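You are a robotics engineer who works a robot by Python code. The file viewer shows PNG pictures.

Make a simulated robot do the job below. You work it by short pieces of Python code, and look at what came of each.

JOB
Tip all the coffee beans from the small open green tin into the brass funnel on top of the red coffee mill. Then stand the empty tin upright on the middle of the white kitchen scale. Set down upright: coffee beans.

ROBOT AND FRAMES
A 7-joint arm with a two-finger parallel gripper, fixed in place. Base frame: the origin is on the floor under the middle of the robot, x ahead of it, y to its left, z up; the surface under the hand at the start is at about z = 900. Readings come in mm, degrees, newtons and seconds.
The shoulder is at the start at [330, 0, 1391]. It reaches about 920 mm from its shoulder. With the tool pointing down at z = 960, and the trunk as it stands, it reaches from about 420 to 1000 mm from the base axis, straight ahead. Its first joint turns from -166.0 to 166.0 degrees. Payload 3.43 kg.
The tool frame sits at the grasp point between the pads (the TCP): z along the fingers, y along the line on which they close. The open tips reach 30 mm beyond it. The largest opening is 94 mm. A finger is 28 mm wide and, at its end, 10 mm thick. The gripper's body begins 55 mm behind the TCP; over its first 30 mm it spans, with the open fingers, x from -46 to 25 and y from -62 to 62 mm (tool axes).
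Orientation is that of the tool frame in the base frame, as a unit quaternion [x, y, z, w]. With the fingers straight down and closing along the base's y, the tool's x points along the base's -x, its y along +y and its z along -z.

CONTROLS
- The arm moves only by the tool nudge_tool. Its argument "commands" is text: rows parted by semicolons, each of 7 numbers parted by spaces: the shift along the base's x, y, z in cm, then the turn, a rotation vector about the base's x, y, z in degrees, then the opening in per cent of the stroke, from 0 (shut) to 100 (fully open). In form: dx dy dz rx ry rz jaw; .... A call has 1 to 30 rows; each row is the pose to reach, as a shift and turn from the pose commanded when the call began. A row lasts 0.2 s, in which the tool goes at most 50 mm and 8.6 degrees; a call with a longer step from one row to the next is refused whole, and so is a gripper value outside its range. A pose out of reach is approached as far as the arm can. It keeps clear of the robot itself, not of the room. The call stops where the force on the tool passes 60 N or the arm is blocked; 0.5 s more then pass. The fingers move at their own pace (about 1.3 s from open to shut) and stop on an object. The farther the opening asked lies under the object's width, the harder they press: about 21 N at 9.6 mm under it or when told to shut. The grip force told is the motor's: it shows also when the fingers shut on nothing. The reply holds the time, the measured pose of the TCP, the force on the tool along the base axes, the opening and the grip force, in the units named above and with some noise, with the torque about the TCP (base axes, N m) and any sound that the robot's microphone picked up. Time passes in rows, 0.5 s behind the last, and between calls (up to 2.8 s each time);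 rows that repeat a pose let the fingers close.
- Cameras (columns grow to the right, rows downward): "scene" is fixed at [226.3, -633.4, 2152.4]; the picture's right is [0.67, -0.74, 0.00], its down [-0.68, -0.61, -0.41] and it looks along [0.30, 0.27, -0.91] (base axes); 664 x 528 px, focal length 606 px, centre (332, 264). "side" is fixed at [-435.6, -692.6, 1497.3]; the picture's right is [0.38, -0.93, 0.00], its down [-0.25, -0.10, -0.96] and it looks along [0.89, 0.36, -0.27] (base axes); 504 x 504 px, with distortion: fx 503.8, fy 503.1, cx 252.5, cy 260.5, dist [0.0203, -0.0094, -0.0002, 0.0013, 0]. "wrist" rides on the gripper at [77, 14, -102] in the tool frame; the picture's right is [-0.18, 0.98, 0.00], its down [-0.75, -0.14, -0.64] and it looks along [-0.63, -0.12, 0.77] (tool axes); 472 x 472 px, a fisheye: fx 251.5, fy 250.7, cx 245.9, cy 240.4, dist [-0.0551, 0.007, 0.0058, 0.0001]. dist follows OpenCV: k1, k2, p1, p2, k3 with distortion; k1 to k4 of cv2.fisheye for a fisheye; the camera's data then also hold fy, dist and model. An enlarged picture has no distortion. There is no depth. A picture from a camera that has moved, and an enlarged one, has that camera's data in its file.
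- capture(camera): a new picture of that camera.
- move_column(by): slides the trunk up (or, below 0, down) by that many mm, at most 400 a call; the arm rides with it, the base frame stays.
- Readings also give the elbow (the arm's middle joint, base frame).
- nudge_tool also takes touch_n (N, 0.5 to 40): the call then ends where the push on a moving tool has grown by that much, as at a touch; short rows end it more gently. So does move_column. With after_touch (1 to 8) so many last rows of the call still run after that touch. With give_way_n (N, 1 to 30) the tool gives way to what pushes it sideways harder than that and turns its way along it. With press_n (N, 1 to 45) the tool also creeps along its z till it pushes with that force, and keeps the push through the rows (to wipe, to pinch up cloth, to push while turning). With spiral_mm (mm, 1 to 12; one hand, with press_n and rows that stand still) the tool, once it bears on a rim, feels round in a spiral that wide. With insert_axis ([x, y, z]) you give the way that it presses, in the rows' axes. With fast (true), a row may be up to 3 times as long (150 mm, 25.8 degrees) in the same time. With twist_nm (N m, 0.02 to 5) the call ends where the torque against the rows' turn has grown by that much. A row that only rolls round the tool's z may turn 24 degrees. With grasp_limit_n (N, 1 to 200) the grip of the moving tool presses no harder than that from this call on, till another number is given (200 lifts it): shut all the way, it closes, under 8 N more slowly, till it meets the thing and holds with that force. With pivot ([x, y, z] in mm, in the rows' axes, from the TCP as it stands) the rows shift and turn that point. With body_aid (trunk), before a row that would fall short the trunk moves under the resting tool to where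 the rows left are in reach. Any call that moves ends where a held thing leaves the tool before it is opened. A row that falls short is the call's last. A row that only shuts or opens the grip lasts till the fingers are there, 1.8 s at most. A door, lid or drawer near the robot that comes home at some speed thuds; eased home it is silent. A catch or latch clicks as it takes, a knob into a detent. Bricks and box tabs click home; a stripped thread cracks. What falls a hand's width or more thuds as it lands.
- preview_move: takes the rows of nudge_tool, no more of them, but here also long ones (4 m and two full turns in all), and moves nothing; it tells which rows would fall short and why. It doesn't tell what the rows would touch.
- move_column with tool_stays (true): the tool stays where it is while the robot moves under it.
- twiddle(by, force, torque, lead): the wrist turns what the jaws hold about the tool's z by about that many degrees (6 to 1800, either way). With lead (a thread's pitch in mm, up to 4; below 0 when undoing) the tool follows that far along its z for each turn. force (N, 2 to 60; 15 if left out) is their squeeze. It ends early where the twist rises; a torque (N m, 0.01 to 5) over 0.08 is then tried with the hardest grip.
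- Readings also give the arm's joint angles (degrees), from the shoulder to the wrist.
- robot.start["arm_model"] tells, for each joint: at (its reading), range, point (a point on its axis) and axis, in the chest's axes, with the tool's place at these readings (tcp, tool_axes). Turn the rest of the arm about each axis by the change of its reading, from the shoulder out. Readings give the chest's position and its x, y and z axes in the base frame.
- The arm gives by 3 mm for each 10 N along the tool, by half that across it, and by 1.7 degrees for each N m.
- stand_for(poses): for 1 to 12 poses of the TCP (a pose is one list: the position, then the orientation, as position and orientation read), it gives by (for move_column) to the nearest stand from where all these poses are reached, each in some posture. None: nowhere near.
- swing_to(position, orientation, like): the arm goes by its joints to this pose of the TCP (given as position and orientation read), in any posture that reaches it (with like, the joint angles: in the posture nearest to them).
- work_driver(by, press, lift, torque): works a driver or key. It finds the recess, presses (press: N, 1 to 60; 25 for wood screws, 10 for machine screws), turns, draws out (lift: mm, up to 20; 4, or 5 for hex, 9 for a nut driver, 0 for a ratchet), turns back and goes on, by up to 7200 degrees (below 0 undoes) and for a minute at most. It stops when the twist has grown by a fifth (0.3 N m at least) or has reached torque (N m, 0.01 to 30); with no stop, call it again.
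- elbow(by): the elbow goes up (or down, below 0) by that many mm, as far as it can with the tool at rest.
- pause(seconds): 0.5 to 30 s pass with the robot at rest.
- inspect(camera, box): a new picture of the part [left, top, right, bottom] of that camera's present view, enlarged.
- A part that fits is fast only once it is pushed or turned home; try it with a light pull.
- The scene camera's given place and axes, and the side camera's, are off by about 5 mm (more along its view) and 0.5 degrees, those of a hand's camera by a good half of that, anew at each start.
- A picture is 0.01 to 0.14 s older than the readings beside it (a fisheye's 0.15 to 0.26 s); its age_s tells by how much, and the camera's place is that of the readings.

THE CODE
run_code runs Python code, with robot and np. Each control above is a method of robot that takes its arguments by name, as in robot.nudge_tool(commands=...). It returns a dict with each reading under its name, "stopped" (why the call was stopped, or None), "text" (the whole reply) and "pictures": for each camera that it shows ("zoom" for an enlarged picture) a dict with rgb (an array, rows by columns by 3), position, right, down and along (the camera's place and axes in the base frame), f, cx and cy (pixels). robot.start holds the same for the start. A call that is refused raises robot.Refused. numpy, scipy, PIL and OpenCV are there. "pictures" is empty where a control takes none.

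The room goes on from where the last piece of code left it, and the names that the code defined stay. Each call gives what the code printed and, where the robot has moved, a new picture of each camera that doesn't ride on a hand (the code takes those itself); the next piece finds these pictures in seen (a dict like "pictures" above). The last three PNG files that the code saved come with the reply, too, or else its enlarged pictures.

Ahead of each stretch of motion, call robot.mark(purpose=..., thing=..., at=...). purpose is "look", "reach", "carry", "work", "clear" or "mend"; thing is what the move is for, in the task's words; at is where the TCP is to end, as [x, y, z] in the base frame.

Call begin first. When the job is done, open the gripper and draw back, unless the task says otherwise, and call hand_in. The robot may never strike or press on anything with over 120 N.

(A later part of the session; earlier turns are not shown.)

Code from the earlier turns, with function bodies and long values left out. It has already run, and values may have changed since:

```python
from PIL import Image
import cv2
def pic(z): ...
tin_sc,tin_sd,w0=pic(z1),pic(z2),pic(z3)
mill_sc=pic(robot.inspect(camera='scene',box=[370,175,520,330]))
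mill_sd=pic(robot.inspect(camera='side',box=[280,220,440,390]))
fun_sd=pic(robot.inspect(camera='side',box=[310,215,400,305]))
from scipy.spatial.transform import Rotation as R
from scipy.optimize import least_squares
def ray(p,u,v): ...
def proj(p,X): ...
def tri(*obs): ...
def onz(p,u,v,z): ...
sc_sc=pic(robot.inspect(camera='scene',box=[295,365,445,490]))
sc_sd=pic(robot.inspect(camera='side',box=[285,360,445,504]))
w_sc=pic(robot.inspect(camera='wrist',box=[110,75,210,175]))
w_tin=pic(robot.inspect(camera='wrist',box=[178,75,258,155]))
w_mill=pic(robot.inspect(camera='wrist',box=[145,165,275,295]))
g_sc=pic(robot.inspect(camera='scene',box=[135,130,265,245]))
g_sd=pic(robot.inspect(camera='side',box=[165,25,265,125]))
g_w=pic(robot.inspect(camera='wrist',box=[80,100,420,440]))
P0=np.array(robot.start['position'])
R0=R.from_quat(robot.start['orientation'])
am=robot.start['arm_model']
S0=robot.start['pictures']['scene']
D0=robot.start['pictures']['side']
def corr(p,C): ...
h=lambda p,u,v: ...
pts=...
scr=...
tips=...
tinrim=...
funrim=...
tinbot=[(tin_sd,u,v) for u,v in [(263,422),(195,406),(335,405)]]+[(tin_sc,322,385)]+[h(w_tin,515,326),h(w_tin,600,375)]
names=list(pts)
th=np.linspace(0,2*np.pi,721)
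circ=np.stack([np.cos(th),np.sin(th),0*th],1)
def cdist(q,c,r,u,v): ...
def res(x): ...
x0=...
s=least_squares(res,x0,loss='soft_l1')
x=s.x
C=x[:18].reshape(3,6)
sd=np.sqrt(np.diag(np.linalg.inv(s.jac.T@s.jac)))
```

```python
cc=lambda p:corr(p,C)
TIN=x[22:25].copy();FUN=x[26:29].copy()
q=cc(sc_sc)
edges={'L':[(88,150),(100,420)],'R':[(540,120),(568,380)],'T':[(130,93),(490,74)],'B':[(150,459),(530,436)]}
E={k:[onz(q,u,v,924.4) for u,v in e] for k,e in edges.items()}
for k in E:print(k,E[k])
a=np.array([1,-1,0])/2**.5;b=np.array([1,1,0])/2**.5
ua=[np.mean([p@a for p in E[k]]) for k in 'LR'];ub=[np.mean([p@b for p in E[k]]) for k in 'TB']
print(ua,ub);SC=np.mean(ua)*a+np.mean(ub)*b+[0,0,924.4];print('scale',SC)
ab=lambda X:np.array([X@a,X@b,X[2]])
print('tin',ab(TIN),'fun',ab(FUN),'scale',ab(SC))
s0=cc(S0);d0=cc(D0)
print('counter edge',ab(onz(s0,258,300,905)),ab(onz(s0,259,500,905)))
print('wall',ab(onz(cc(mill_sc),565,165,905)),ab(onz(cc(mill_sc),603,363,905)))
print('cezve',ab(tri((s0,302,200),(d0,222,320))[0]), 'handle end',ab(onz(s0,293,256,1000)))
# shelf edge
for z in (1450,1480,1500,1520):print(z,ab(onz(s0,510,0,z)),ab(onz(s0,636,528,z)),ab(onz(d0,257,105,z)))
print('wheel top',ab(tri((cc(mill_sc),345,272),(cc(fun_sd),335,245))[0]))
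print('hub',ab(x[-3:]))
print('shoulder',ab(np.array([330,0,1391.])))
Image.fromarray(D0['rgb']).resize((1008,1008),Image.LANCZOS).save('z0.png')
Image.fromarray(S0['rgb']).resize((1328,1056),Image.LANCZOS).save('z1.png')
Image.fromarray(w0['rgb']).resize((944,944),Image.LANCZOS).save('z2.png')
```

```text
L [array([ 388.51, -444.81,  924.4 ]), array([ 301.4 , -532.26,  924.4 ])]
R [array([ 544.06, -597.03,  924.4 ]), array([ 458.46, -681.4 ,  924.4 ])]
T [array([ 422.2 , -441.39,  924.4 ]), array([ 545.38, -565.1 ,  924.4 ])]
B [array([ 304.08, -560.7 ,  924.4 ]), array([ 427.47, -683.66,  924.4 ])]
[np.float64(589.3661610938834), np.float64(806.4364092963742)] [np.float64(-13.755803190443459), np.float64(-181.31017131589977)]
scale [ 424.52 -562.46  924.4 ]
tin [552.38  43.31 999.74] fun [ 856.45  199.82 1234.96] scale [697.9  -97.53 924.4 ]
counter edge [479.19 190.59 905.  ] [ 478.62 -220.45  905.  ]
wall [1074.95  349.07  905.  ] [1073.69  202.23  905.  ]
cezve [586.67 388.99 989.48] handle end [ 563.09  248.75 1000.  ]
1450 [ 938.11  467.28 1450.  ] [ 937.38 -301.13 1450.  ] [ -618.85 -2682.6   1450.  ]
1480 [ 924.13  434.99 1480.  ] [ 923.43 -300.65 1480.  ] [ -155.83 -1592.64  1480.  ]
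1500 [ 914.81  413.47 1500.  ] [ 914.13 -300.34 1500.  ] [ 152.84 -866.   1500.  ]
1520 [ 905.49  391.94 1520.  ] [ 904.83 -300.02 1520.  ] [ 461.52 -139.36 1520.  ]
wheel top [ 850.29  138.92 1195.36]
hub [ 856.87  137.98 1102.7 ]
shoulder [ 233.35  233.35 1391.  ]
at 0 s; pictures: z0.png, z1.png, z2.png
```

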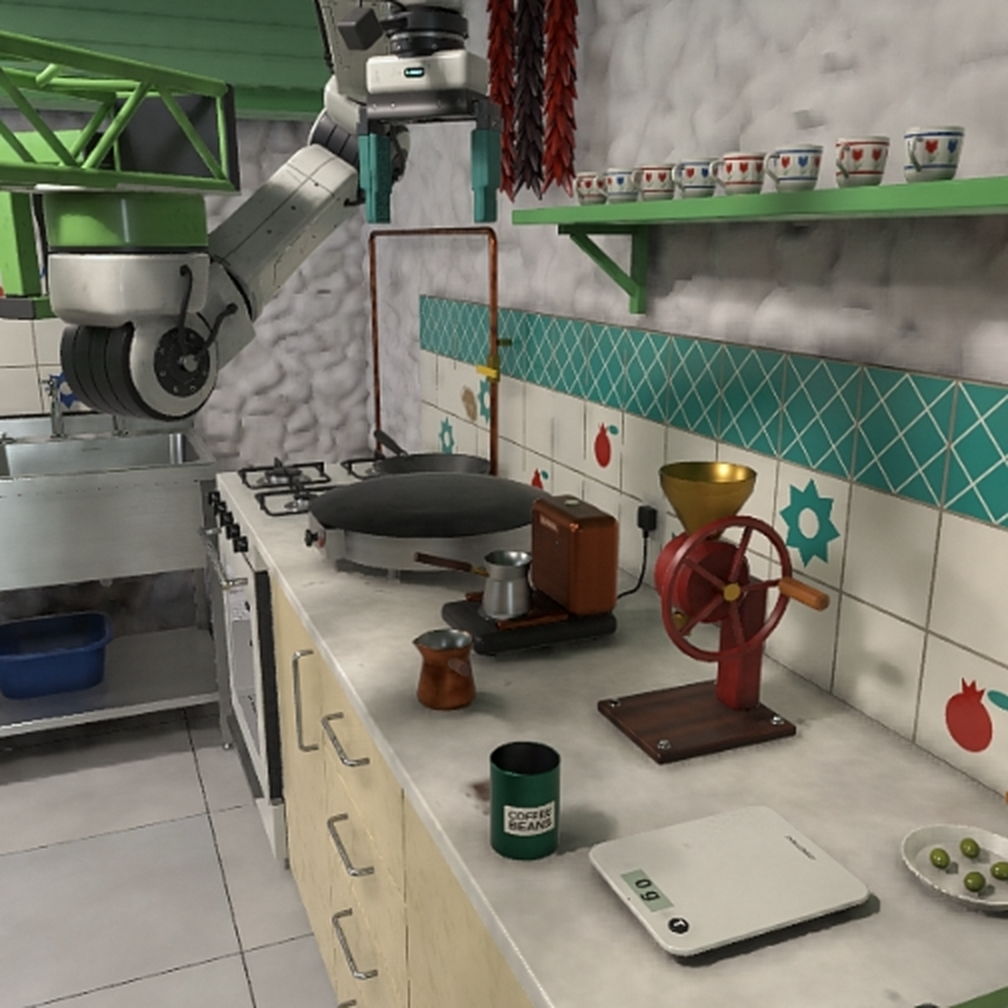

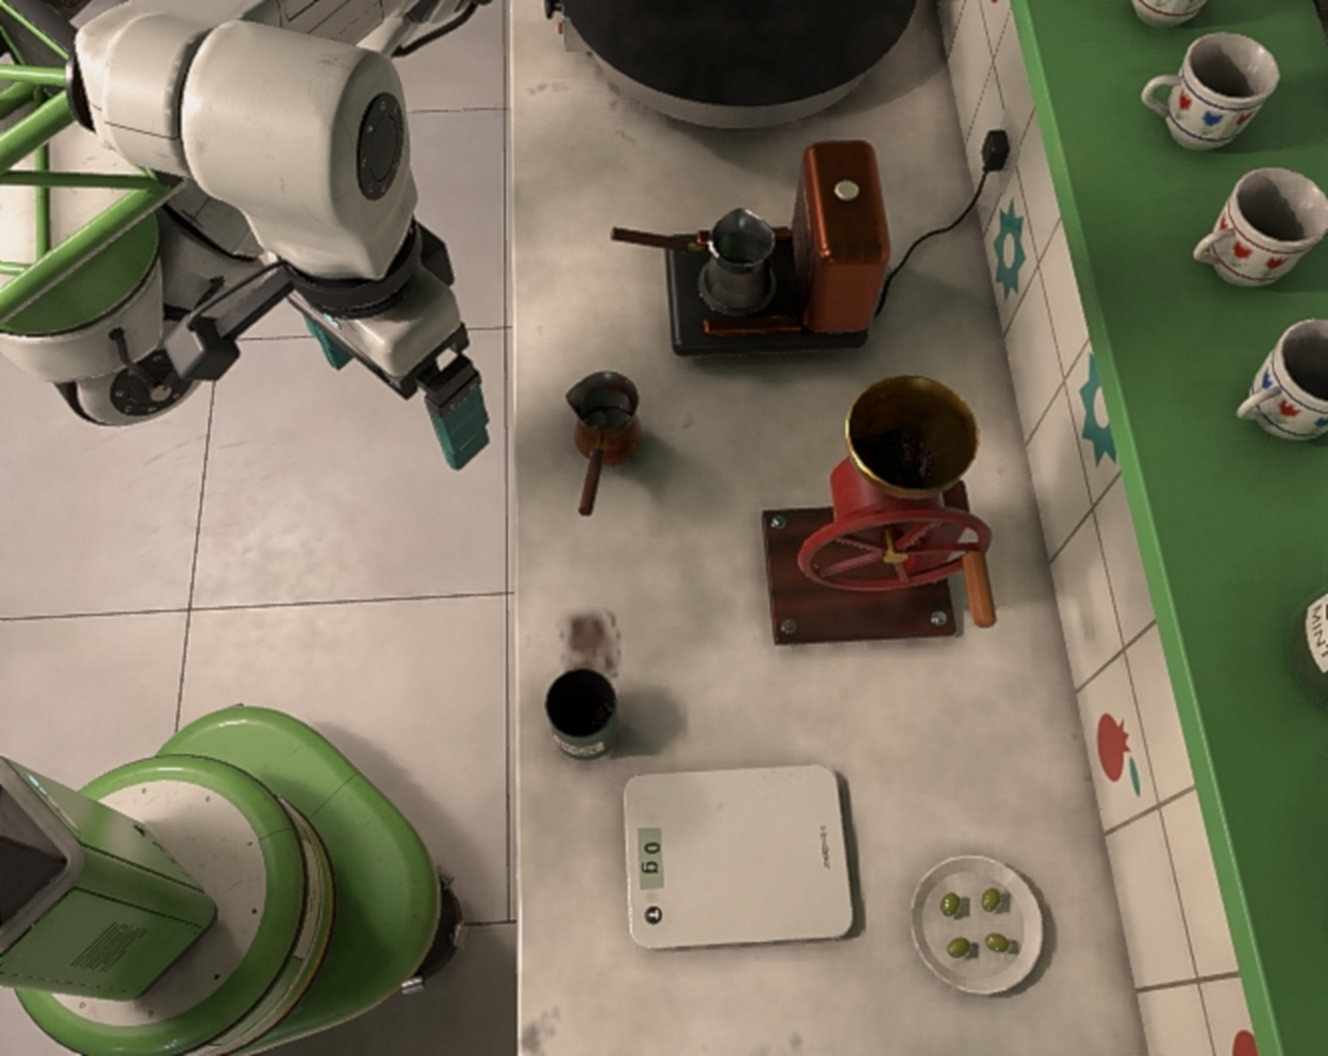

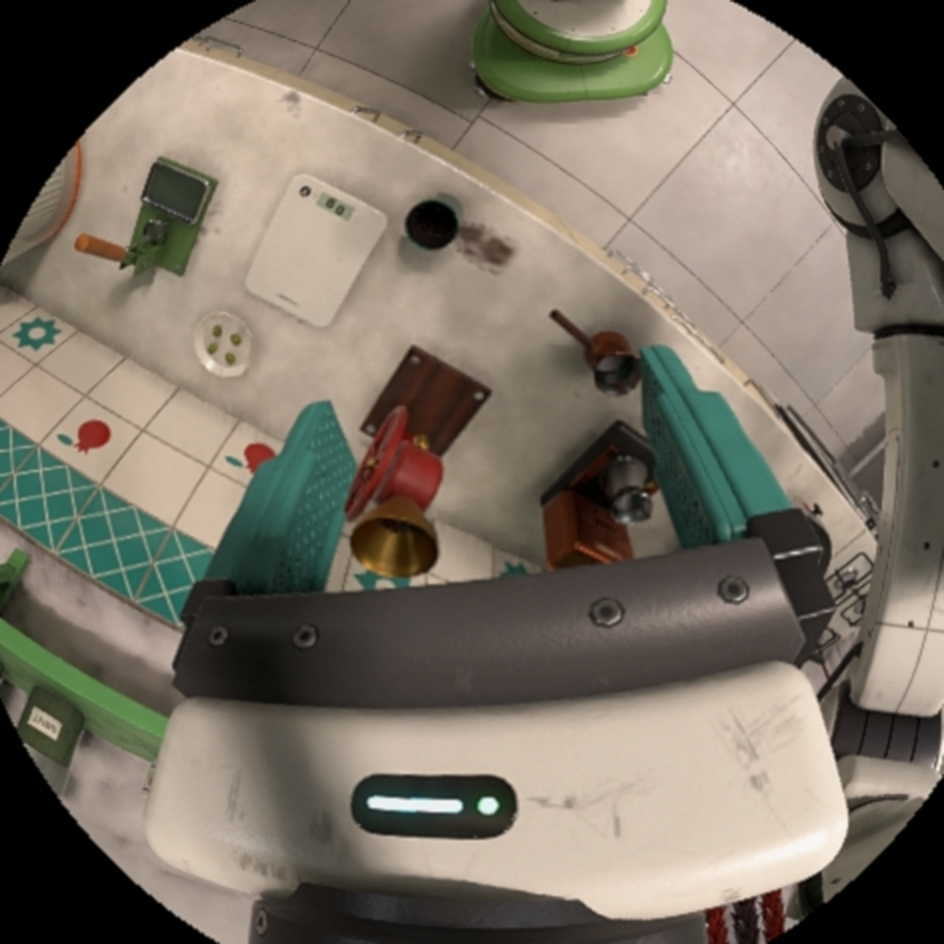

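```python
AT=np.array(am['at']);RG=np.array(am['range']);PT=np.array(am['point']);AX=np.array(am['axis']);AX/=np.linalg.norm(AX,axis=1)[:,None]
TCP0=np.array(am['tcp']);TA=R.from_matrix(np.array(am['tool_axes']).T).as_matrix()
CH=np.array(robot.start['chest position'])
def fk(q,ch=None):
    ch=CH if ch is None else ch
    M=np.eye(3);t=np.zeros(3);ps=[];ax=[]
    for i in range(7):
        ps.append(M@PT[i]+t+ch);ax.append(M@AX[i])
        Ri=R.from_rotvec(AX[i]*np.radians(q[i]-AT[i])).as_matrix()
        t=t+M@(PT[i]-Ri@PT[i]);M=M@Ri
    return M@TCP0+t+ch,M@TA,np.array(ps),np.array(ax)
def ik(P,Rm,q0,ch=None,it=30,cen=0.0):
    q=np.array(q0,float)
    for k in range(it):
        p,M,ps,ax=fk(q,ch)
        e=np.r_[(P-p)/300,R.from_matrix(Rm@M.T).as_rotvec()]
        J=np.r_[np.cross(ax,p-ps).T/300,ax.T]
        Jp=J.T@np.linalg.inv(J@J.T+1e-4*np.eye(6))
        dq=Jp@e
        if k==0 and cen:
            u=(q-RG.mean(1))/(np.diff(RG)[:,0]/2);dq+=(np.eye(7)-Jp@J)@(-cen*u**3)
        q=np.clip(q+np.degrees(dq),RG[:,0],RG[:,1])
        if k>0 and np.linalg.norm(e)<1e-4:break
    return q,np.linalg.norm(e)
def ori(hd,pitch):
    h_,p_=np.radians([hd,pitch]);f=np.array([np.cos(h_),np.sin(h_),0]);up=np.array([0,0,1.])
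    z=f*np.cos(p_)-up*np.sin(p_);xx=f*np.sin(p_)+up*np.cos(p_)
    return R.from_matrix(np.stack([xx,np.cross(z,xx),z],1))
from scipy.spatial.transform import Slerp
def lin(Pa,Ra,Pb,Rb,n):
    sl=Slerp([0,1],R.concatenate([Ra,Rb]));return [(Pa+(Pb-Pa)*t,sl(t)) for t in np.arange(1,n+1)/n]
def track(path,q,cen=0.05,ch=None):
    out=[]
    for P,Rr in path:
        q,e=ik(P,Rr.as_matrix(),q,ch,cen=cen);out.append(np.r_[q,e*300,fk(q,ch)[2][3]])
    return np.array(out)
np.set_printoptions(precision=0,suppress=True,linewidth=150)
for hd in (-45,-75,-100,-120):
  for pit in (20,):
    Rg=ori(hd,pit);G=np.array([TIN[0],TIN[1],955])
    t1=track(lin(P0,R0,G,Rg,30),AT)
    f=np.array([np.cos(np.radians(hd)),np.sin(np.radians(hd)),0]);rt=np.cross(f,[0,0,1])
    print(hd,pit,'grasp',t1[-1],t1[:,7].max())
    for sg in (1,-1):
        Pp=FUN-sg*rt*65+[0,0,65]
        t2=track(lin(G,Rg,Pp,Rg,20),t1[-1,:7])
        t3=track([(Pp,R.from_rotvec(f*np.radians(sg*t))*Rg) for t in range(5,136,5)],t2[-1,:7])
        print('   ',sg,t2[-1],t3[-1],round(t3[:,7].max()))
# bean level
for p,u,v in [(w_tin,505/2,582/2),(w_tin,425/2,520/2),(tin_sc,373,245)]:
    o,d=ray(cc(p),u,v);ts=np.linspace(500,1400,9001);X=o+ts[:,None]*d;rr=np.linalg.norm(X[:,:2]-TIN[:2],axis=1);print(X[np.where(rr<33.5)[0][-1]])
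```

```text
-45 20 grasp [  53.   75.  147.  122.  164.  115. -169.  103.  524. -292. 1267.] 247.365088002393
    1 [ -14.   84.   99.  120.  164.   62.  -85.   39.  697.   53. 1344.] [  22.  118.  147.  115.  164.   96.  -28.   96.  641. -143. 1540.] 96
    -1 [  15.  123.  133.  118.  164.   60. -136.    9.  638. -110. 1571.] [  95.   29.  -46.  116.  163.   37. -101.    0.  339. -204. 1081.] 83
-75 20 grasp [-164.   72.  147.  147.  141.   67.   66.  635.    6.  116. 1248.] 643.8941209068838
    1 [-118.  -48.  146.  107.  158.   95.   37.    0.  487. -252. 1167.] [-113.  -29.  147.  112.  143.   45.  172.    0.  429. -181. 1082.] 29
    -1 [-164.  124.  147.  147.  117.   40.   56. 1025.   24.  111. 1573.] [-114.  -27.  142.   97.  -74.  -63.  113.    0.  429. -166. 1073.] 366
-100 20 grasp [ -63.   38.  147.  124.  164.   19.    2.  121.  441.  173. 1080.] 139.71220595703664
    1 [  -9.   80.   78.   92.   69.   38.   32.    0.  699.   24. 1337.] [ -11.   59.   86.   93.  158.  -11.   96.    0.  650.   26. 1202.] 0
    -1 [ -16.   71.   81.  121.  104.   38.   -2.    0.  679.   66. 1275.] [ -14.   58.   72.  102.   36.   37.  -61.    0.  649.   46. 1204.] 0
-120 20 grasp [ -41.   44.  136.  124.  111.   25.   43.    0.  528.  141. 1107.] 80.96158279262224
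    1 [   5.   77.   62.   67.   57.   68.   57.    0.  692.  -60. 1325.] [  33.   43.   -5.   82.   89.   73.  172.   98.  568. -148. 1146.] 98
    -1 [ -14.   71.   70.  107.   65.   54.   38.    0.  684.   51. 1283.] [  -8.   70.   77.   80.   11.   65.  -47.    0.  684.   15. 1275.] 0
[ 452. -372.  920.]
[ 430. -392.  922.]
[ 455. -359.  911.]
at 0 s; pictures: none, as the robot has not moved
```

```python
def rows(path,Pc,Rc,jaw=100):
    out=[]
    for i,e in enumerate(path):
        P,Rr=e[0],e[1];j=e[2] if len(e)>2 else jaw
        d=(P-Pc)/10;rv=np.degrees((Rr*Rc.inv()).as_rotvec())
        out.append(' '.join(f'{v:.3f}' for v in [*d,*rv])+f' {j:.1f}')
    return '; '.join(out)
for hd,pit in [(-75,20),(-75,35),(-100,20),(-100,35),(-120,20),(-120,35),(-135,25)]:
    Rg=ori(hd,pit);G=np.array([TIN[0],TIN[1],955]);pre=G-Rg.apply([0,0,90])
    r=robot.preview_move(commands=rows([(pre,Rg),(G,Rg)],P0,R0))
    print(hd,pit,{k:v for k,v in r.items() if k!='pictures'})
```

```text
-75 20 {'stopped': None, 'text': 'would fall short: row 1, 2 (row 1: joint 4 at its end (1 is at the shoulder); short by 429.0 mm and 92.0 degrees; another posture of the arm reaches the last pose; with body_aid the robot looks for a place from which the rows are in reach)', 'would fall short': 'row 1, 2 (row 1: joint 4 at its end (1 is at the shoulder); short by 429.0 mm and 92.0 degrees; another posture of the arm reaches the last pose; with body_aid the robot looks for a place from which the rows are in reach)'}
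-75 35 {'stopped': None, 'text': 'would fall short: row 1, 2 (row 1: joint 4 at its end (1 is at the shoulder); short by 400.0 mm and 85.0 degrees; another posture of the arm reaches the last pose; with body_aid the robot looks for a place from which the rows are in reach)', 'would fall short': 'row 1, 2 (row 1: joint 4 at its end (1 is at the shoulder); short by 400.0 mm and 85.0 degrees; another posture of the arm reaches the last pose; with body_aid the robot looks for a place from which the rows are in reach)'}
-100 20 {'stopped': None, 'text': "would fall short: row 1, 2 (row 1: the arm would meet the robot's body; short by 414.0 mm and 75.0 degrees; another posture of the arm reaches the last pose; with body_aid the robot looks for a place from which the rows are in reach)", 'would fall short': "row 1, 2 (row 1: the arm would meet the robot's body; short by 414.0 mm and 75.0 degrees; another posture of the arm reaches the last pose; with body_aid the robot looks for a place from which the rows are in reach)"}
-100 35 {'stopped': None, 'text': 'would fall short: row 1, 2 (row 1: joint 4 at its end (1 is at the shoulder); short by 384.0 mm and 67.0 degrees; another posture of the arm reaches the last pose; with body_aid the robot looks for a place from which the rows are in reach)', 'would fall short': 'row 1, 2 (row 1: joint 4 at its end (1 is at the shoulder); short by 384.0 mm and 67.0 degrees; another posture of the arm reaches the last pose; with body_aid the robot looks for a place from which the rows are in reach)'}
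-120 20 {'stopped': None, 'text': "would fall short: row 1, 2 (row 1: the arm would meet the robot's body; short by 392.0 mm and 63.0 degrees; another posture of the arm reaches the last pose; with body_aid the robot looks for a place from which the rows are in reach)", 'would fall short': "row 1, 2 (row 1: the arm would meet the robot's body; short by 392.0 mm and 63.0 degrees; another posture of the arm reaches the last pose; with body_aid the robot looks for a place from which the rows are in reach)"}
-120 35 {'stopped': None, 'text': "would fall short: row 1, 2 (row 1: the arm would meet the robot's body; short by 364.0 mm and 54.0 degrees; another posture of the arm reaches the last pose; with body_aid the robot looks for a place from which the rows are in reach)", 'would fall short': "row 1, 2 (row 1: the arm would meet the robot's body; short by 364.0 mm and 54.0 degrees; another posture of the arm reaches the last pose; with body_aid the robot looks for a place from which the rows are in reach)"}
-135 25 {'stopped': None, 'text': "would fall short: row 1, 2 (row 1: the arm would meet the robot's body; short by 345.0 mm and 48.0 degrees; another posture of the arm reaches the last pose; with body_aid the robot looks for a place from which the rows are in reach)", 'would fall short': "row 1, 2 (row 1: the arm would meet the robot's body; short by 345.0 mm and 48.0 degrees; another posture of the arm reaches the last pose; with body_aid the robot looks for a place from which the rows are in reach)"}
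at 0 s; pictures: scene, side
```

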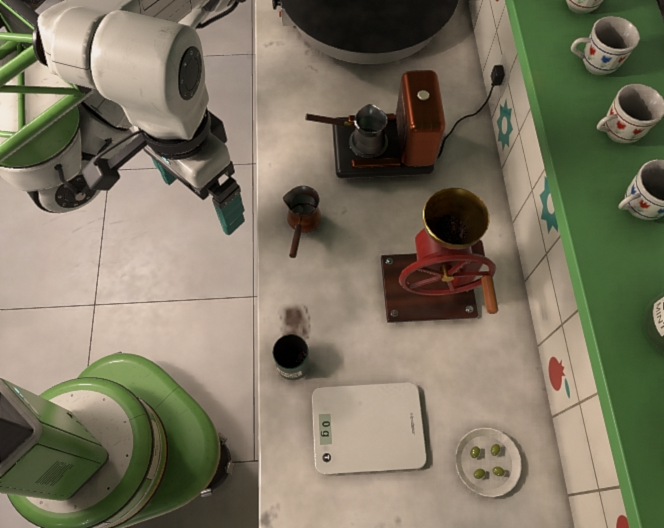

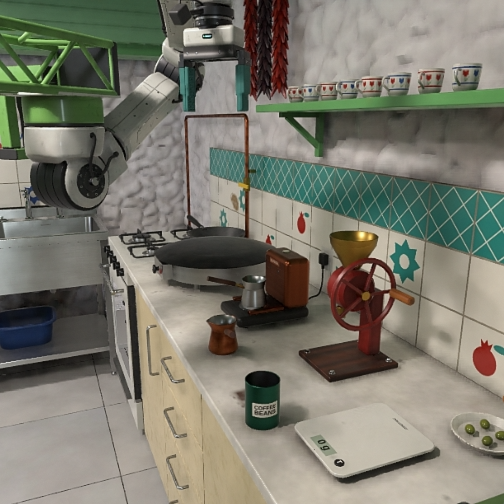

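```python
rng=np.random.default_rng(0)
def sols(P,Rr,n=150,ch=None):
    S=[]
    for i in range(n):
        q,e=ik(P,Rr.as_matrix(),rng.uniform(RG[:,0],RG[:,1]),ch,it=25)
        if e<2e-4 and all(np.abs(q-s_).max()>12 for s_ in S):S.append(q)
    return S
def marg(q):return np.minimum(q-RG[:,0],RG[:,1]-q).min()
def swing(qa,qb,ch=None):
    F=[fk(qa+(qb-qa)*t,ch) for t in np.linspace(0,1,21)]
    Ps=np.array([f[0] for f in F]);d=Ps[-1]-Ps[0];t=np.clip((Ps-Ps[0])@d/(d@d),0,1)
    dev=np.linalg.norm(Ps-Ps[0]-t[:,None]*d,axis=1).max()
    rot=sum(np.degrees(R.from_matrix(F[i+1][1]@F[i][1].T).magnitude()) for i in range(20))
    return dev,np.linalg.norm(np.diff(Ps,axis=0),axis=1).sum(),rot,(Ps@a).max()
import time;t0=time.time()
for hd,pit in [(-70,20),(-85,20),(-100,20)]:
  for dz in (0,-150):
    ch=CH+[0,0,dz]
    Rg=ori(hd,pit);G=np.array([TIN[0],TIN[1],952])-Rg.apply([0,0,13]);pre=G-Rg.apply([0,0,75])+[0,0,30]
    S=sols(pre,Rg,100,ch);S.sort(key=lambda q:np.abs(q-AT).sum())
    print(hd,pit,dz,pre,len(S))
    for q in S[:7]:print('  ',q,round(marg(q)),np.array(swing(AT,q,ch)),fk(q,ch)[2][3])
print(time.time()-t0)
```

```text
-70 20 0 [ 393. -282. 1012.] 9
   [ 14. -58.  31. 145. 147.  43.  66.] 2 [204. 712. 167. 681.] [  37.   56. 1169.]
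   [  51.  -48.   26.  135. -164.   21.    3.] 0 [ 242. 1108.  330.  669.] [ 160.  187. 1117.]
   [  56.  -47.   24.  133. -154.   20.  -10.] 10 [ 223. 1079.  327.  664.] [ 181.  198. 1112.]
   [  80.  -44.   11.  128. -123.   24.  -53.] 19 [160. 983. 316. 632.] [ 283.  227. 1098.]
   [ 79. -45.  -8. 139.   2. -25. 172.] 0 [148. 864. 319. 613.] [ 290.  234. 1103.]
   [  71.  -45.   -5.  136.  -11.  -21. -172.] 0 [151. 866. 364. 625.] [ 256.  226. 1104.]
   [ 146.  -50.  -11.  127. -116.   65.  -94.] 16 [135. 818. 286. 513.] [ 550.  139. 1124.]
-70 20 -150 [ 393. -282. 1012.] 0
-85 20 0 [ 414. -278. 1012.] 9
   [ 25. -44.   5. 127. -67. -56. -95.] 20 [ 297. 1138.  377.  727.] [ 120.   94. 1098.]
   [  94.  -47.   -2.  134. -160.   19.  -23.] 4 [ 187. 1112.  325.  660.] [ 349.  245. 1110.]
   [  58.  -42.   -7.  127.  -67.  -35. -111.] 20 [ 224. 1068.  363.  696.] [ 216.  191. 1091.]
   [132. -58. -33. 143.  24. -33. 123.] 4 [186. 933. 321. 527.] [ 543.  210. 1167.]
   [124. -55. -33. 141.  14. -28. 137.] 6 [165. 914. 324. 548.] [ 507.  227. 1153.]
   [ -54.  -66.   12.  130.  -41. -113.  -50.] 0 [ 537. 1588.  424.  641.] [ 146. -265. 1207.]
   [  77.  -43.  -15.  127.  -61.  -25. -125.] 20 [ 184. 1021.  357.  666.] [ 290.  227. 1097.]
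-85 20 -150 [ 414. -278. 1012.] 0
-100 20 0 [ 436. -279. 1012.] 24
   [  4. -36.  22. 143. 125.  89.  70.] 4 [169. 664. 126. 654.] [ 138.    3. 1072.]
   [ 19. -35.  14. 143. 123.  81.  66.] 4 [163. 655. 134. 654.] [ 156.   52. 1066.]
   [-33. -47.  38. 142. 134. 113.  87.] 2 [218. 762. 110. 644.] [ 134. -154. 1116.]
   [ 43. -34.   1. 143. 123.  67.  59.] 4 [166. 663. 150. 647.] [ 199.  122. 1064.]
   [-29.  73. 142. 141.  37. -27.  97.] 5 [ 96. 581. 128. 580.] [ 644.  149. 1254.]
   [ 72. -38. -12. 143. 126.  50.  48.] 4 [185. 710. 173. 629.] [ 275.  194. 1077.]
   [ 84. -41. -17. 142. 129.  42.  41.] 5 [200. 746. 183. 620.] [ 317.  219. 1089.]
-100 20 -150 [ 436. -279. 1012.] 6
   [  23.  -21.    1.  145.  -66.  -90. -126.] 2 [ 245. 1066.  384.  690.] [239.  40. 882.]
   [ -58.   54.  120.  145.  -61.  -35. -165.] 2 [112. 517. 397. 600.] [ 511.  231. 1010.]
   [-112.   24.  147.  145.  -68.  -74. -135.] 0 [235. 762. 420. 636.] [303. 123. 890.]
   [ 110.  -44.  -57.  145.  -66.  -47. -153.] 2 [173. 994. 363. 625.] [444. 217. 960.]
   [ 126.  -59.  -61.  146.  -57.  -32. -172.] 0 [151. 870. 363. 586.] [ 537.  232. 1033.]
   [ 153.   33. -147.  146.  -59. -113. -111.] 0 [ 399. 1672.  360.  712.] [185. -95. 912.]
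2.2501628398895264
at 0 s; pictures: none, as the robot has not moved
```

```python
UP=np.array([0,0,1.]);RT=35.5;HT=94.3;ZC=904.
def fwd(hd):return np.array([np.cos(np.radians(hd)),np.sin(np.radians(hd)),0])
def grasp(hd,pit,hg=48,off=13):
    Rg=ori(hd,pit);return np.array([TIN[0],TIN[1],ZC+hg])-Rg.apply([0,0,off]),Rg
def pourpose(hd,pit,sg,t,back,high,hg=48,off=13):
    f=fwd(hd);d=sg*np.cross(f,UP);Q=R.from_rotvec(f*np.radians(sg*t));Rr=Q*ori(hd,pit)
    lip=FUN-d*back+UP*high
    return lip-Q.apply(d*RT+UP*(HT-hg))-Rr.apply([0,0,off]),Rr
def whole(hd,pit,sg,hp,hs):
    G,Rg=grasp(hd,pit);W=[(G,Rg),(G+[30,-70,120],Rg)]
    W+=[pourpose(hp,pit,sg,t,bk,hi) for t,bk,hi in [(0,60,125),(45,30,75),(90,20,28),(135,10,15),(90,20,28),(0,60,125)]]
    Rs=ori(hs,pit);Ps=SC+[0,0,48]-Rs.apply([0,0,13])
    W+=[(Ps+[0,0,80],Rs),(Ps,Rs),(Ps-Rs.apply([0,0,100])+[0,0,30],Rs)]
    return W
pit=15
for hd in (-60,-75,-90,-105):
    G,Rg=grasp(hd,pit);pre=G-Rg.apply([0,0,70])+[0,0,15]
    S=[q for q in sols(pre,Rg,400) if marg(q)>5];S.sort(key=lambda q:swing(AT,q)[2])
    print(hd,pre,len(S))
    for q in S[:7]:
        print('  ',q,round(marg(q)),np.array(swing(AT,q)),fk(q)[2][3],end=' ')
        for sg in (1,-1):
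            W=[(pre,Rg)]+whole(hd,pit,sg,-75,-85);path=sum([lin(*W[i],*W[i+1],8) for i in range(len(W)-1)],[])
            T=track(path,q,cen=0.02);print('|',sg,round(T[:,7].max()),round(min(marg(t[:7]) for t in T)),end=' ')
        print()
```

```text
-60 [ 381. -291.  988.] 13
   [ 20. -59.  33. 136. 144.  19.  67.] 7 [235. 783. 184. 711.] [  41.   85. 1172.] | 1 52 0 | -1 884 0 
   [ 137.  -39.   -7.  118. -106.   69.  -97.] 27 [122. 832. 277. 523.] [ 485.  139. 1081.] | 1 218 0 | -1 106 0 
   [ 77. -43.   6. 138.  49. -29. 133.] 9 [186. 847. 284. 616.] [ 275.  220. 1094.] | 1 297 0 | -1 124 0 
   [ 115.  -38.    1.  117. -100.   54.  -92.] 28 [113. 862. 289. 562.] [ 414.  182. 1076.] | 1 270 0 | -1 124 0 
   [ 61. -46.   8. 135.  29. -16. 156.] 12 [165. 792. 290. 628.] [ 210.  208. 1106.] | 1 297 0 | -1 123 0 
   [ 84. -40.  12. 117. -92.  33. -89.] 26 [133. 888. 308. 610.] [ 300.  208. 1083.] | 1 270 0 | -1 139 0 
   [135. -41. -15. 139.  60. -69. 106.] 8 [ 263. 1101.  316.  543.] [ 491.  150. 1089.] | 1 297 0 | -1 113 0 
-75 [ 400. -283.  988.] 19
   [ -4. -58.  24. 141. 124.  64.  88.] 6 [199. 728. 160. 668.] [  35.  -36. 1168.] | 1 4 0 | -1 884 0 
   [ 13. -54.  23. 140. 127.  49.  79.] 7 [196. 718. 167. 676.] [  54.   48. 1146.] | 1 4 0 | -1 884 0 
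   [ 29. -51.  21. 140. 134.  36.  66.] 7 [206. 736. 173. 682.] [  92.  118. 1129.] | 1 4 0 | -1 884 0 
   [ 46. -48.  20. 137. 151.  22.  45.] 10 [237. 792. 176. 697.] [ 148.  174. 1116.] | 1 4 0 | -1 884 0 
   [ 139.  -51.  -13.  120. -103.   50. -104.] 15 [123. 860. 300. 530.] [ 535.  168. 1128.] | 1 218 0 | -1 173 0 
   [117. -49. -19. 139.  44. -34. 118.] 8 [205. 941. 301. 557.] [ 456.  224. 1120.] | 1 297 0 | -1 113 0 
   [103. -47. -17. 138.  31. -24. 134.] 9 [177. 893. 301. 579.] [ 398.  239. 1112.] | 1 297 0 | -1 113 0 
-90 [ 421. -280.  988.] 19
   [-40. -56.  30. 138. 131. 109.  99.] 6 [250. 837. 123. 645.] [ 120. -197. 1157.] | 1 4 0 | -1 884 0 
   [-19. -50.  26. 139. 124.  93.  88.] 8 [208. 748. 131. 655.] [  89.  -98. 1126.] | 1 4 0 | -1 884 0 
   [  0. -45.  21. 139. 121.  78.  81.] 8 [186. 708. 141. 662.] [  91.  -11. 1106.] | 1 126 0 | -1 126 0 
   [ 17. -43.  15. 139. 120.  66.  75.] 8 [179. 696. 150. 665.] [ 112.   59. 1095.] | 1 126 0 | -1 126 0 
   [ 33. -42.  10. 139. 121.  55.  69.] 8 [181. 701. 160. 663.] [ 144.  116. 1090.] | 1 126 0 | -1 126 0 
   [ 46. -41.   5. 139. 123.  47.  63.] 8 [188. 716. 168. 660.] [ 176.  154. 1089.] | 1 126 0 | -1 126 0 
   [ 70. -43.  -2. 138. 132.  30.  48.] 9 [216. 779. 183. 652.] [ 255.  213. 1094.] | 1 126 0 | -1 127 0 
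-105 [ 442. -283.  988.] 18
   [-25. -38.  33. 134. 123. 109.  84.] 6 [212. 760. 110. 651.] [ 152. -104. 1082.] | 1 4 0 | -1 884 0 
   [  2. -32.  19. 135. 115.  92.  76.] 12 [178. 698. 123. 661.] [ 161.   -4. 1060.] | 1 126 0 | -1 126 0 
   [-40.  64. 139. 130.  28.  -4. 114.] 8 [ 94. 603. 128. 592.] [ 591.  191. 1205.] | 1 0 5 | -1 0 9 
   [ 18. -31.  11. 135. 113.  84.  73.] 12 [169. 684. 133. 661.] [ 177.   44. 1055.] | 1 126 0 | -1 126 0 
   [-40.  63. 137. 124.  -4.   2. 145.] 10 [ 91. 599. 150. 590.] [ 590.  189. 1201.] | 1 0 0 | -1 0 10 
   [ 62. -33. -14. 135. 109.  59.  65.] 12 [173. 708. 168. 641.] [ 258.  159. 1062.] | 1 127 0 | -1 128 0 
   [ 79. -37. -21. 135. 108.  48.  61.] 12 [185. 743. 184. 626.] [ 308.  197. 1075.] | 1 129 0 | -1 129 0
at 0 s; pictures: none, as the robot has not moved
```

```python
def jpath(qa,qb,n):
    return [(f[0],R.from_matrix(f[1])) for f in [fk(qa+(qb-qa)*t) for t in np.arange(1,n+1)/n]]
t0=time.time()
for hd,qq in [(-75,[29,-51,21,140,134,36,66]),(-90,[33,-42,10,139,121,55,69]),(-105,[18,-31,11,135,113,84,73]),(-105,[-40,64,139,130,28,-4,114])]:
    G,Rg=grasp(hd,pit);pre=G-Rg.apply([0,0,70])+[0,0,15]
    q,e=ik(pre,Rg.as_matrix(),qq)
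    for sg in (1,-1):
        W=jpath(AT,q,6)+whole(hd,pit,sg,-75,-85)
        r=robot.preview_move(commands=rows(W,P0,R0));print(hd,qq,sg,r['text'],round(time.time()-t0))
```

```text
-75 [29, -51, 21, 140, 134, 36, 66] 1 every row is in reach 2
-75 [29, -51, 21, 140, 134, 36, 66] -1 would fall short: row 9, 10, 12, 13, 14, 15 (row 9: joint 2, 5 at its end (1 is at the shoulder); short by 254.0 mm and 1.0 degrees; another posture of the arm reaches the last pose; with body_aid the robot looks for a place from which the rows are in reach) 6
-90 [33, -42, 10, 139, 121, 55, 69] 1 every row is in reach 7
-90 [33, -42, 10, 139, 121, 55, 69] -1 would fall short: row 12, 13, 15, 16 (row 12: joint 5 at its end (1 is at the shoulder); short by 11.0 mm and 71.0 degrees; another posture of the arm reaches the last pose; with body_aid the robot looks for a place from which the rows are in reach) 9
-105 [18, -31, 11, 135, 113, 84, 73] 1 every row is in reach 9
-105 [18, -31, 11, 135, 113, 84, 73] -1 would fall short: row 12, 13, 15, 16 (row 12: joint 5 at its end (1 is at the shoulder); short by 10.0 mm and 71.0 degrees; another posture of the arm reaches the last pose; with body_aid the robot looks for a place from which the rows are in reach) 12
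-105 [-40, 64, 139, 130, 28, -4, 114] 1 would fall short: row 6, 7, 8 (row 6: joint 3 at its end (1 is at the shoulder); short by 16.0 mm and 3.0 degrees; another posture of the arm reaches the last pose; with body_aid the robot looks for a place from which the rows are in reach) 13
-105 [-40, 64, 139, 130, 28, -4, 114] -1 would fall short: row 6, 7, 8, 12, 13, 15, 16 (row 6: joint 3 at its end (1 is at the shoulder); short by 16.0 mm and 3.0 degrees; another posture of the arm reaches the last pose; with body_aid the robot looks for a place from which the rows are in reach) 16
at 0 s; pictures: scene, side
```

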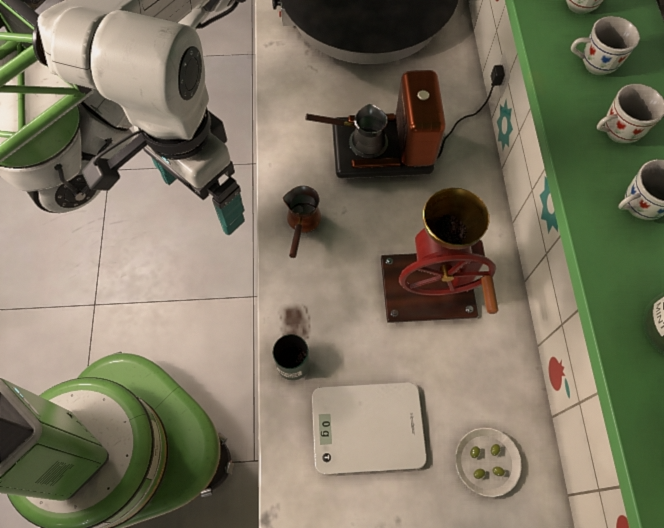

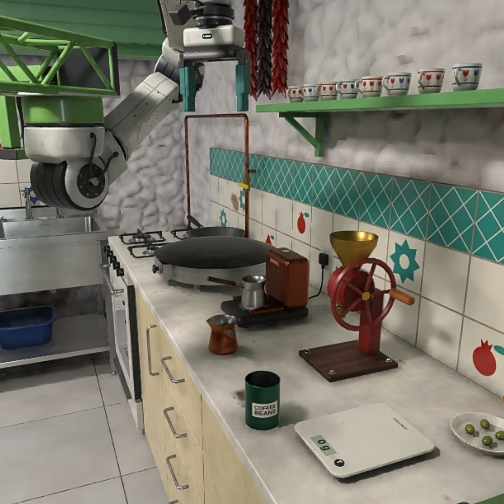

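```python
def resample(path,n,e0=0.2,e1=0.25):
    Ps=np.array([p[0] for p in path]);Rs=R.concatenate([p[1] for p in path])
    ds=np.hypot(np.linalg.norm(np.diff(Ps,axis=0),axis=1)/50,np.degrees((Rs[1:]*Rs[:-1].inv()).magnitude())/8.6)+1e-9
    s_=np.r_[0,np.cumsum(ds)];s_/=s_[-1]
    t=(np.arange(n)+.5)/n;v=np.minimum(1,np.minimum(t/max(e0,1e-6),(1-t)/max(e1,1e-6)));u=np.clip(np.cumsum(v)/v.sum(),0,1)
    sl=Slerp(s_,Rs)
    return [(np.array([np.interp(w,s_,Ps[:,k]) for k in range(3)]),sl(w)) for w in u]
def steps(path,Pc,Rc):
    L=[(Pc,Rc)]+list(path)
    return round(max(np.linalg.norm(L[i+1][0]-L[i][0]) for i in range(len(path))),1),round(max(np.degrees((L[i+1][1]*L[i][1].inv()).magnitude()) for i in range(len(path))),2)
hd=-85
G,Rg=grasp(hd,pit);pre=G-25*fwd(hd)+[0,0,65]
q,e=ik(pre,Rg.as_matrix(),[30,-42,12,140,121,55,69]);print(q,e,swing(AT,q))
jp=jpath(AT,q,40);off0=P0-fk(AT)[0]
dense=[(P0,R0)]+[(p+off0*(1-(i+1)/40),r_) for i,(p,r_) in enumerate(jp)]
app=resample(dense,28,0.15,0.25);print(steps(app,P0,R0))
for t in np.linspace(0,1,11):
    f=fk(AT+(q-AT)*t);print(f[0],ab(f[0]),np.round(f[1][:,2]*100),'elbow',f[2][3],'wrist',f[2][5])
W=app[1::2]+whole(hd,pit,1,-75,-85)
print(robot.preview_move(commands=rows(W,P0,R0))['text'])
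print(robot.preview_move(commands=rows(app,P0,R0))['text'])
```

```text
[ 26. -41.  25. 142. 138.  51.  59.] 5.808785680587157e-08 (np.float64(178.6420657748243), np.float64(668.658276688052), np.float64(151.7669827956659), np.float64(675.1237960119811))
(np.float64(38.1), np.float64(7.68))
[ 401. -275. 1546.] [ 478.   89. 1546.] [   0.   -0. -100.] elbow [ 630.  -71. 1601.] wrist [ 401. -274. 1751.]
[ 426. -315. 1519.] [ 524.   79. 1519.] [-26. -16. -95.] elbow [ 673.  -88. 1508.] wrist [ 480. -282. 1714.]
[ 447. -353. 1490.] [ 566.   66. 1490.] [-49. -31. -81.] elbow [ 689. -101. 1407.] wrist [ 548. -290. 1657.]
[ 466. -388. 1457.] [ 604.   55. 1457.] [-65. -45. -61.] elbow [ 676. -108. 1304.] wrist [ 600. -296. 1582.]
[ 484. -416. 1416.] [ 636.   47. 1416.] [-72. -58. -38.] elbow [ 636. -107. 1208.] wrist [ 631. -297. 1495.]
[ 499. -437. 1366.] [ 661.   44. 1366.] [-69. -71. -17.] elbow [ 573.  -96. 1126.] wrist [ 639. -292. 1401.]
[ 508. -446. 1305.] [ 675.   44. 1305.] [-57. -82.  -2.] elbow [ 492.  -74. 1064.] wrist [ 625. -278. 1308.]
[ 507. -441. 1233.] [ 671.   47. 1233.] [-40. -91.   5.] elbow [ 399.  -44. 1028.] wrist [ 589. -254. 1223.]
[ 493. -420. 1157.] [ 645.   52. 1157.] [-21. -98.   2.] elbow [ 303.   -5. 1020.] wrist [ 537. -219. 1152.]
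[ 463. -380. 1083.] [ 596.   58. 1083.] [  -4. -100.   -9.] elbow [ 210.   38. 1041.] wrist [ 471. -176. 1101.]
[ 418. -323. 1020.] [ 524.   67. 1020.] [  8. -96. -26.] elbow [ 129.   83. 1089.] wrist [ 401. -125. 1073.]
every row is in reach
every row is in reach
at 0 s; pictures: scene, side
```

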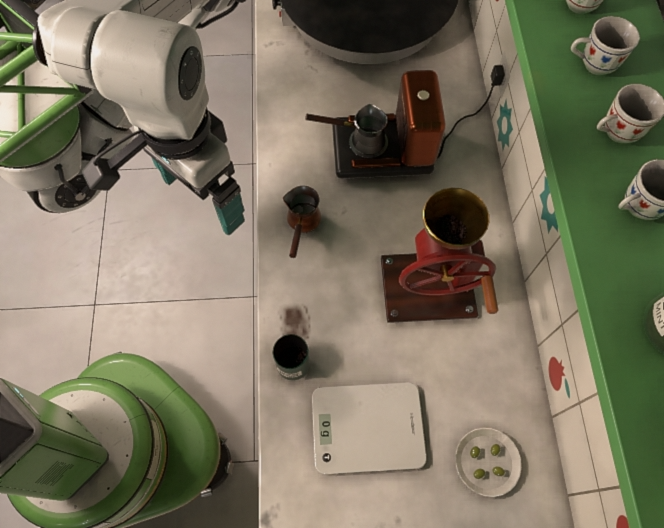

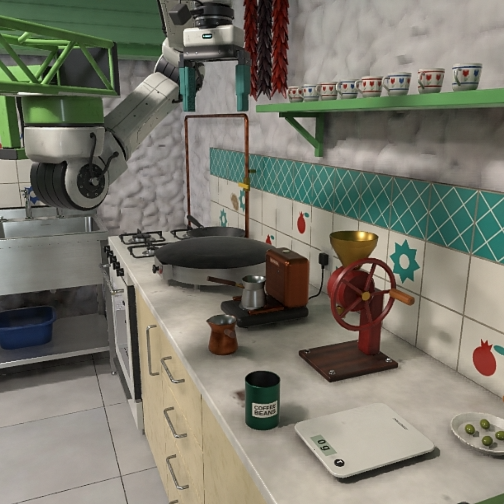

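```python
from scipy.interpolate import PchipInterpolator as PC, CubicSpline
xs=PC([0,.2,.4,.55,.7,.8,.9,1],[P0[0],445,476,485,472,450,428,pre[0]])
dense2=[(np.array([float(xs(i/40)),p[1],p[2]]),r_) for i,(p,r_) in enumerate(dense)]
app=resample(dense2,28,0.15,0.25);print(steps(app,P0,R0))
t1=robot.preview_move(commands=rows(app[1::2]+whole(hd,pit,1,-75,-85),P0,R0))['text'];t2=robot.preview_move(commands=rows(app,P0,R0))['text'];print(t1,t2)
Pc,Rc=P0.copy(),R0
def go(path,jaw,**kw):
    global Pc,Rc,last
    last=robot.nudge_tool(commands=rows(path,Pc,Rc,jaw),**kw);print(last['text'])
    if last['stopped']:Pc,Rc=np.array(last['position']),R.from_quat(last['orientation'])
    else:Pc,Rc=path[-1][0].copy(),path[-1][1]
    return last
np.set_printoptions(precision=1,suppress=True,linewidth=150)
if t1==t2=='every row is in reach':
    robot.mark(purpose='reach',thing='small open green tin',at=[float(v) for v in G])
    r=go(app,100)
    print(Pc,np.degrees((R.from_quat(r['orientation'])*Rc.inv()).as_rotvec()))
    w1=pic(robot.capture(camera='wrist'));w1['cam']=2
    im=cv2.resize(w1['rgb'],None,fx=2,fy=2,interpolation=cv2.INTER_CUBIC)
    for u,v in proj(cc(w1),TIN+RT*circ[::15]):cv2.circle(im,(int(2*u),int(2*v)),2,(255,255,0),-1)
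    Image.fromarray(im).save('z0.png')
```

```text
(np.float64(37.5), np.float64(7.61))
every row is in reach every row is in reach
time_s: 6.0
position: [418.7, -322.1, 1020.5]
orientation: [0.582, -0.538, 0.449, 0.412]
wrist_force: [-0.2, 0.0, 0.1]
wrist_torque: [0.01, -0.02, 0.02]
gripper_width: 93.8
grasp_force: 0.1
joint angles: [-1.5, -48.0, 32.4, 142.4, 132.9, 70.7, 75.5]
elbow: [74.7, -29.7, 1117.3]
joints allow a turn about the tool's z of: [150.0, -270.0]
trunk travel left (down, up): [-586.0, 24.0]
chest position: [330.5, 1.6, 1391.6]
chest axes: [[1.0, 0.0, 0.0], [0.0, 1.0, 0.0], [0.0, 0.0, 1.0]]
[ 417.9 -322.6 1020.4] [-0.1 -0.2 -0.3]
at 6 s; pictures: scene, side, z0.png
```

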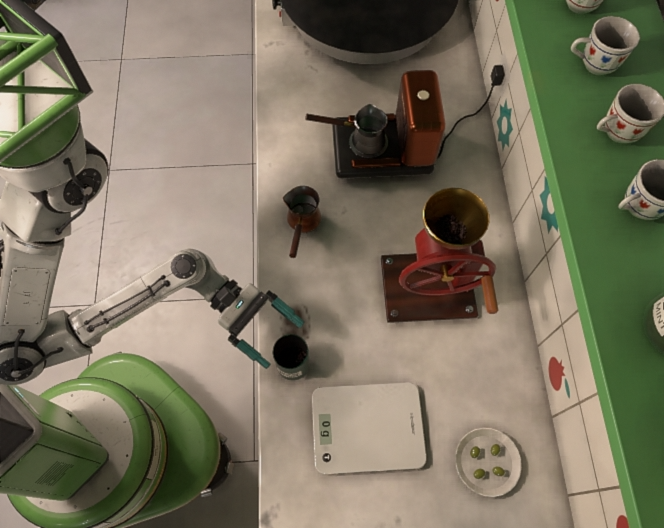

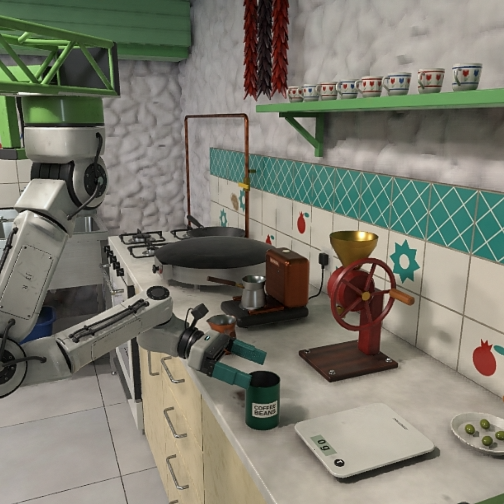

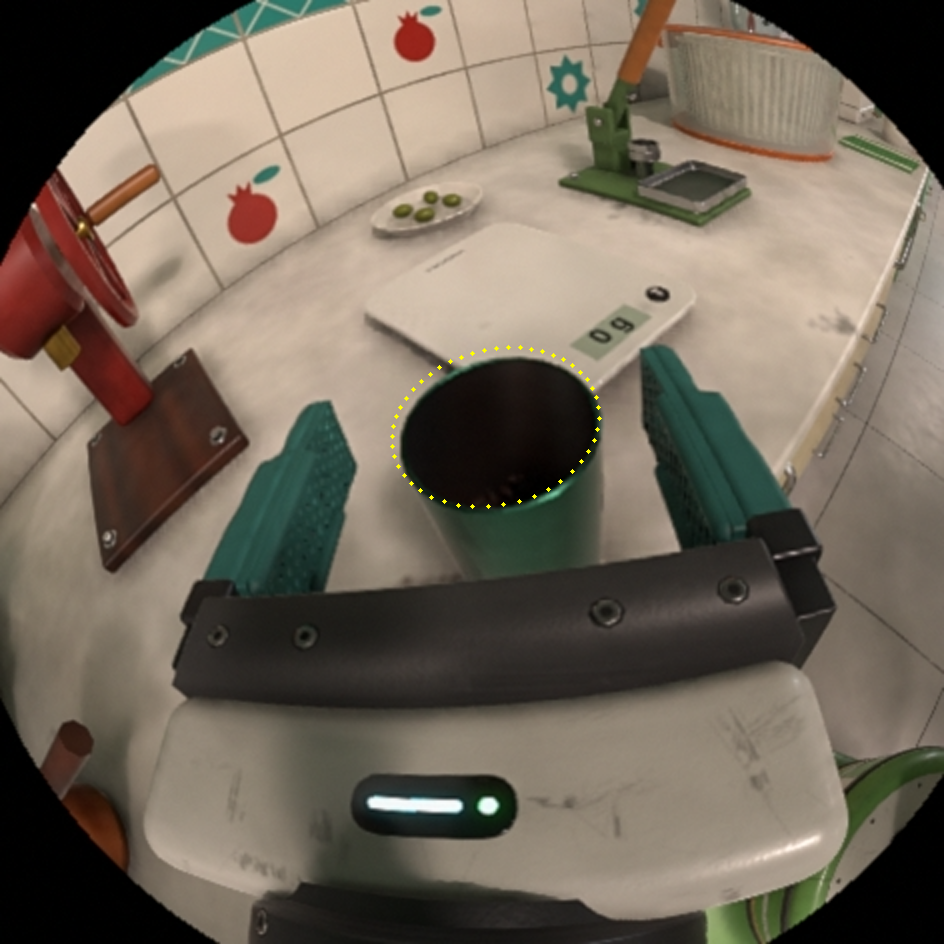

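```python
w1t=pic(robot.inspect(camera='wrist',box=[185,150,315,280]));w1t['cam']=2
w1s=pic(robot.inspect(camera='wrist',box=[265,110,355,200]));w1s['cam']=2
g1=pic(robot.inspect(camera='side',box=[175,300,295,435]));g1['cam']=1
P1,R1=np.array(last['position']),R.from_quat(last['orientation'])
def show(*ps,k=2,gam=1):
    for i,p in enumerate(ps):
        im=(255*(p['rgb']/255.)**gam).astype(np.uint8);hh,ww=im.shape[:2]
        Image.fromarray(im).resize((k*ww,k*hh),Image.LANCZOS).save(f'z{i}.png')
show(w1t,w1s,g1)
```

```text
at 6 s; pictures: z0.png, z1.png, z2.png
```

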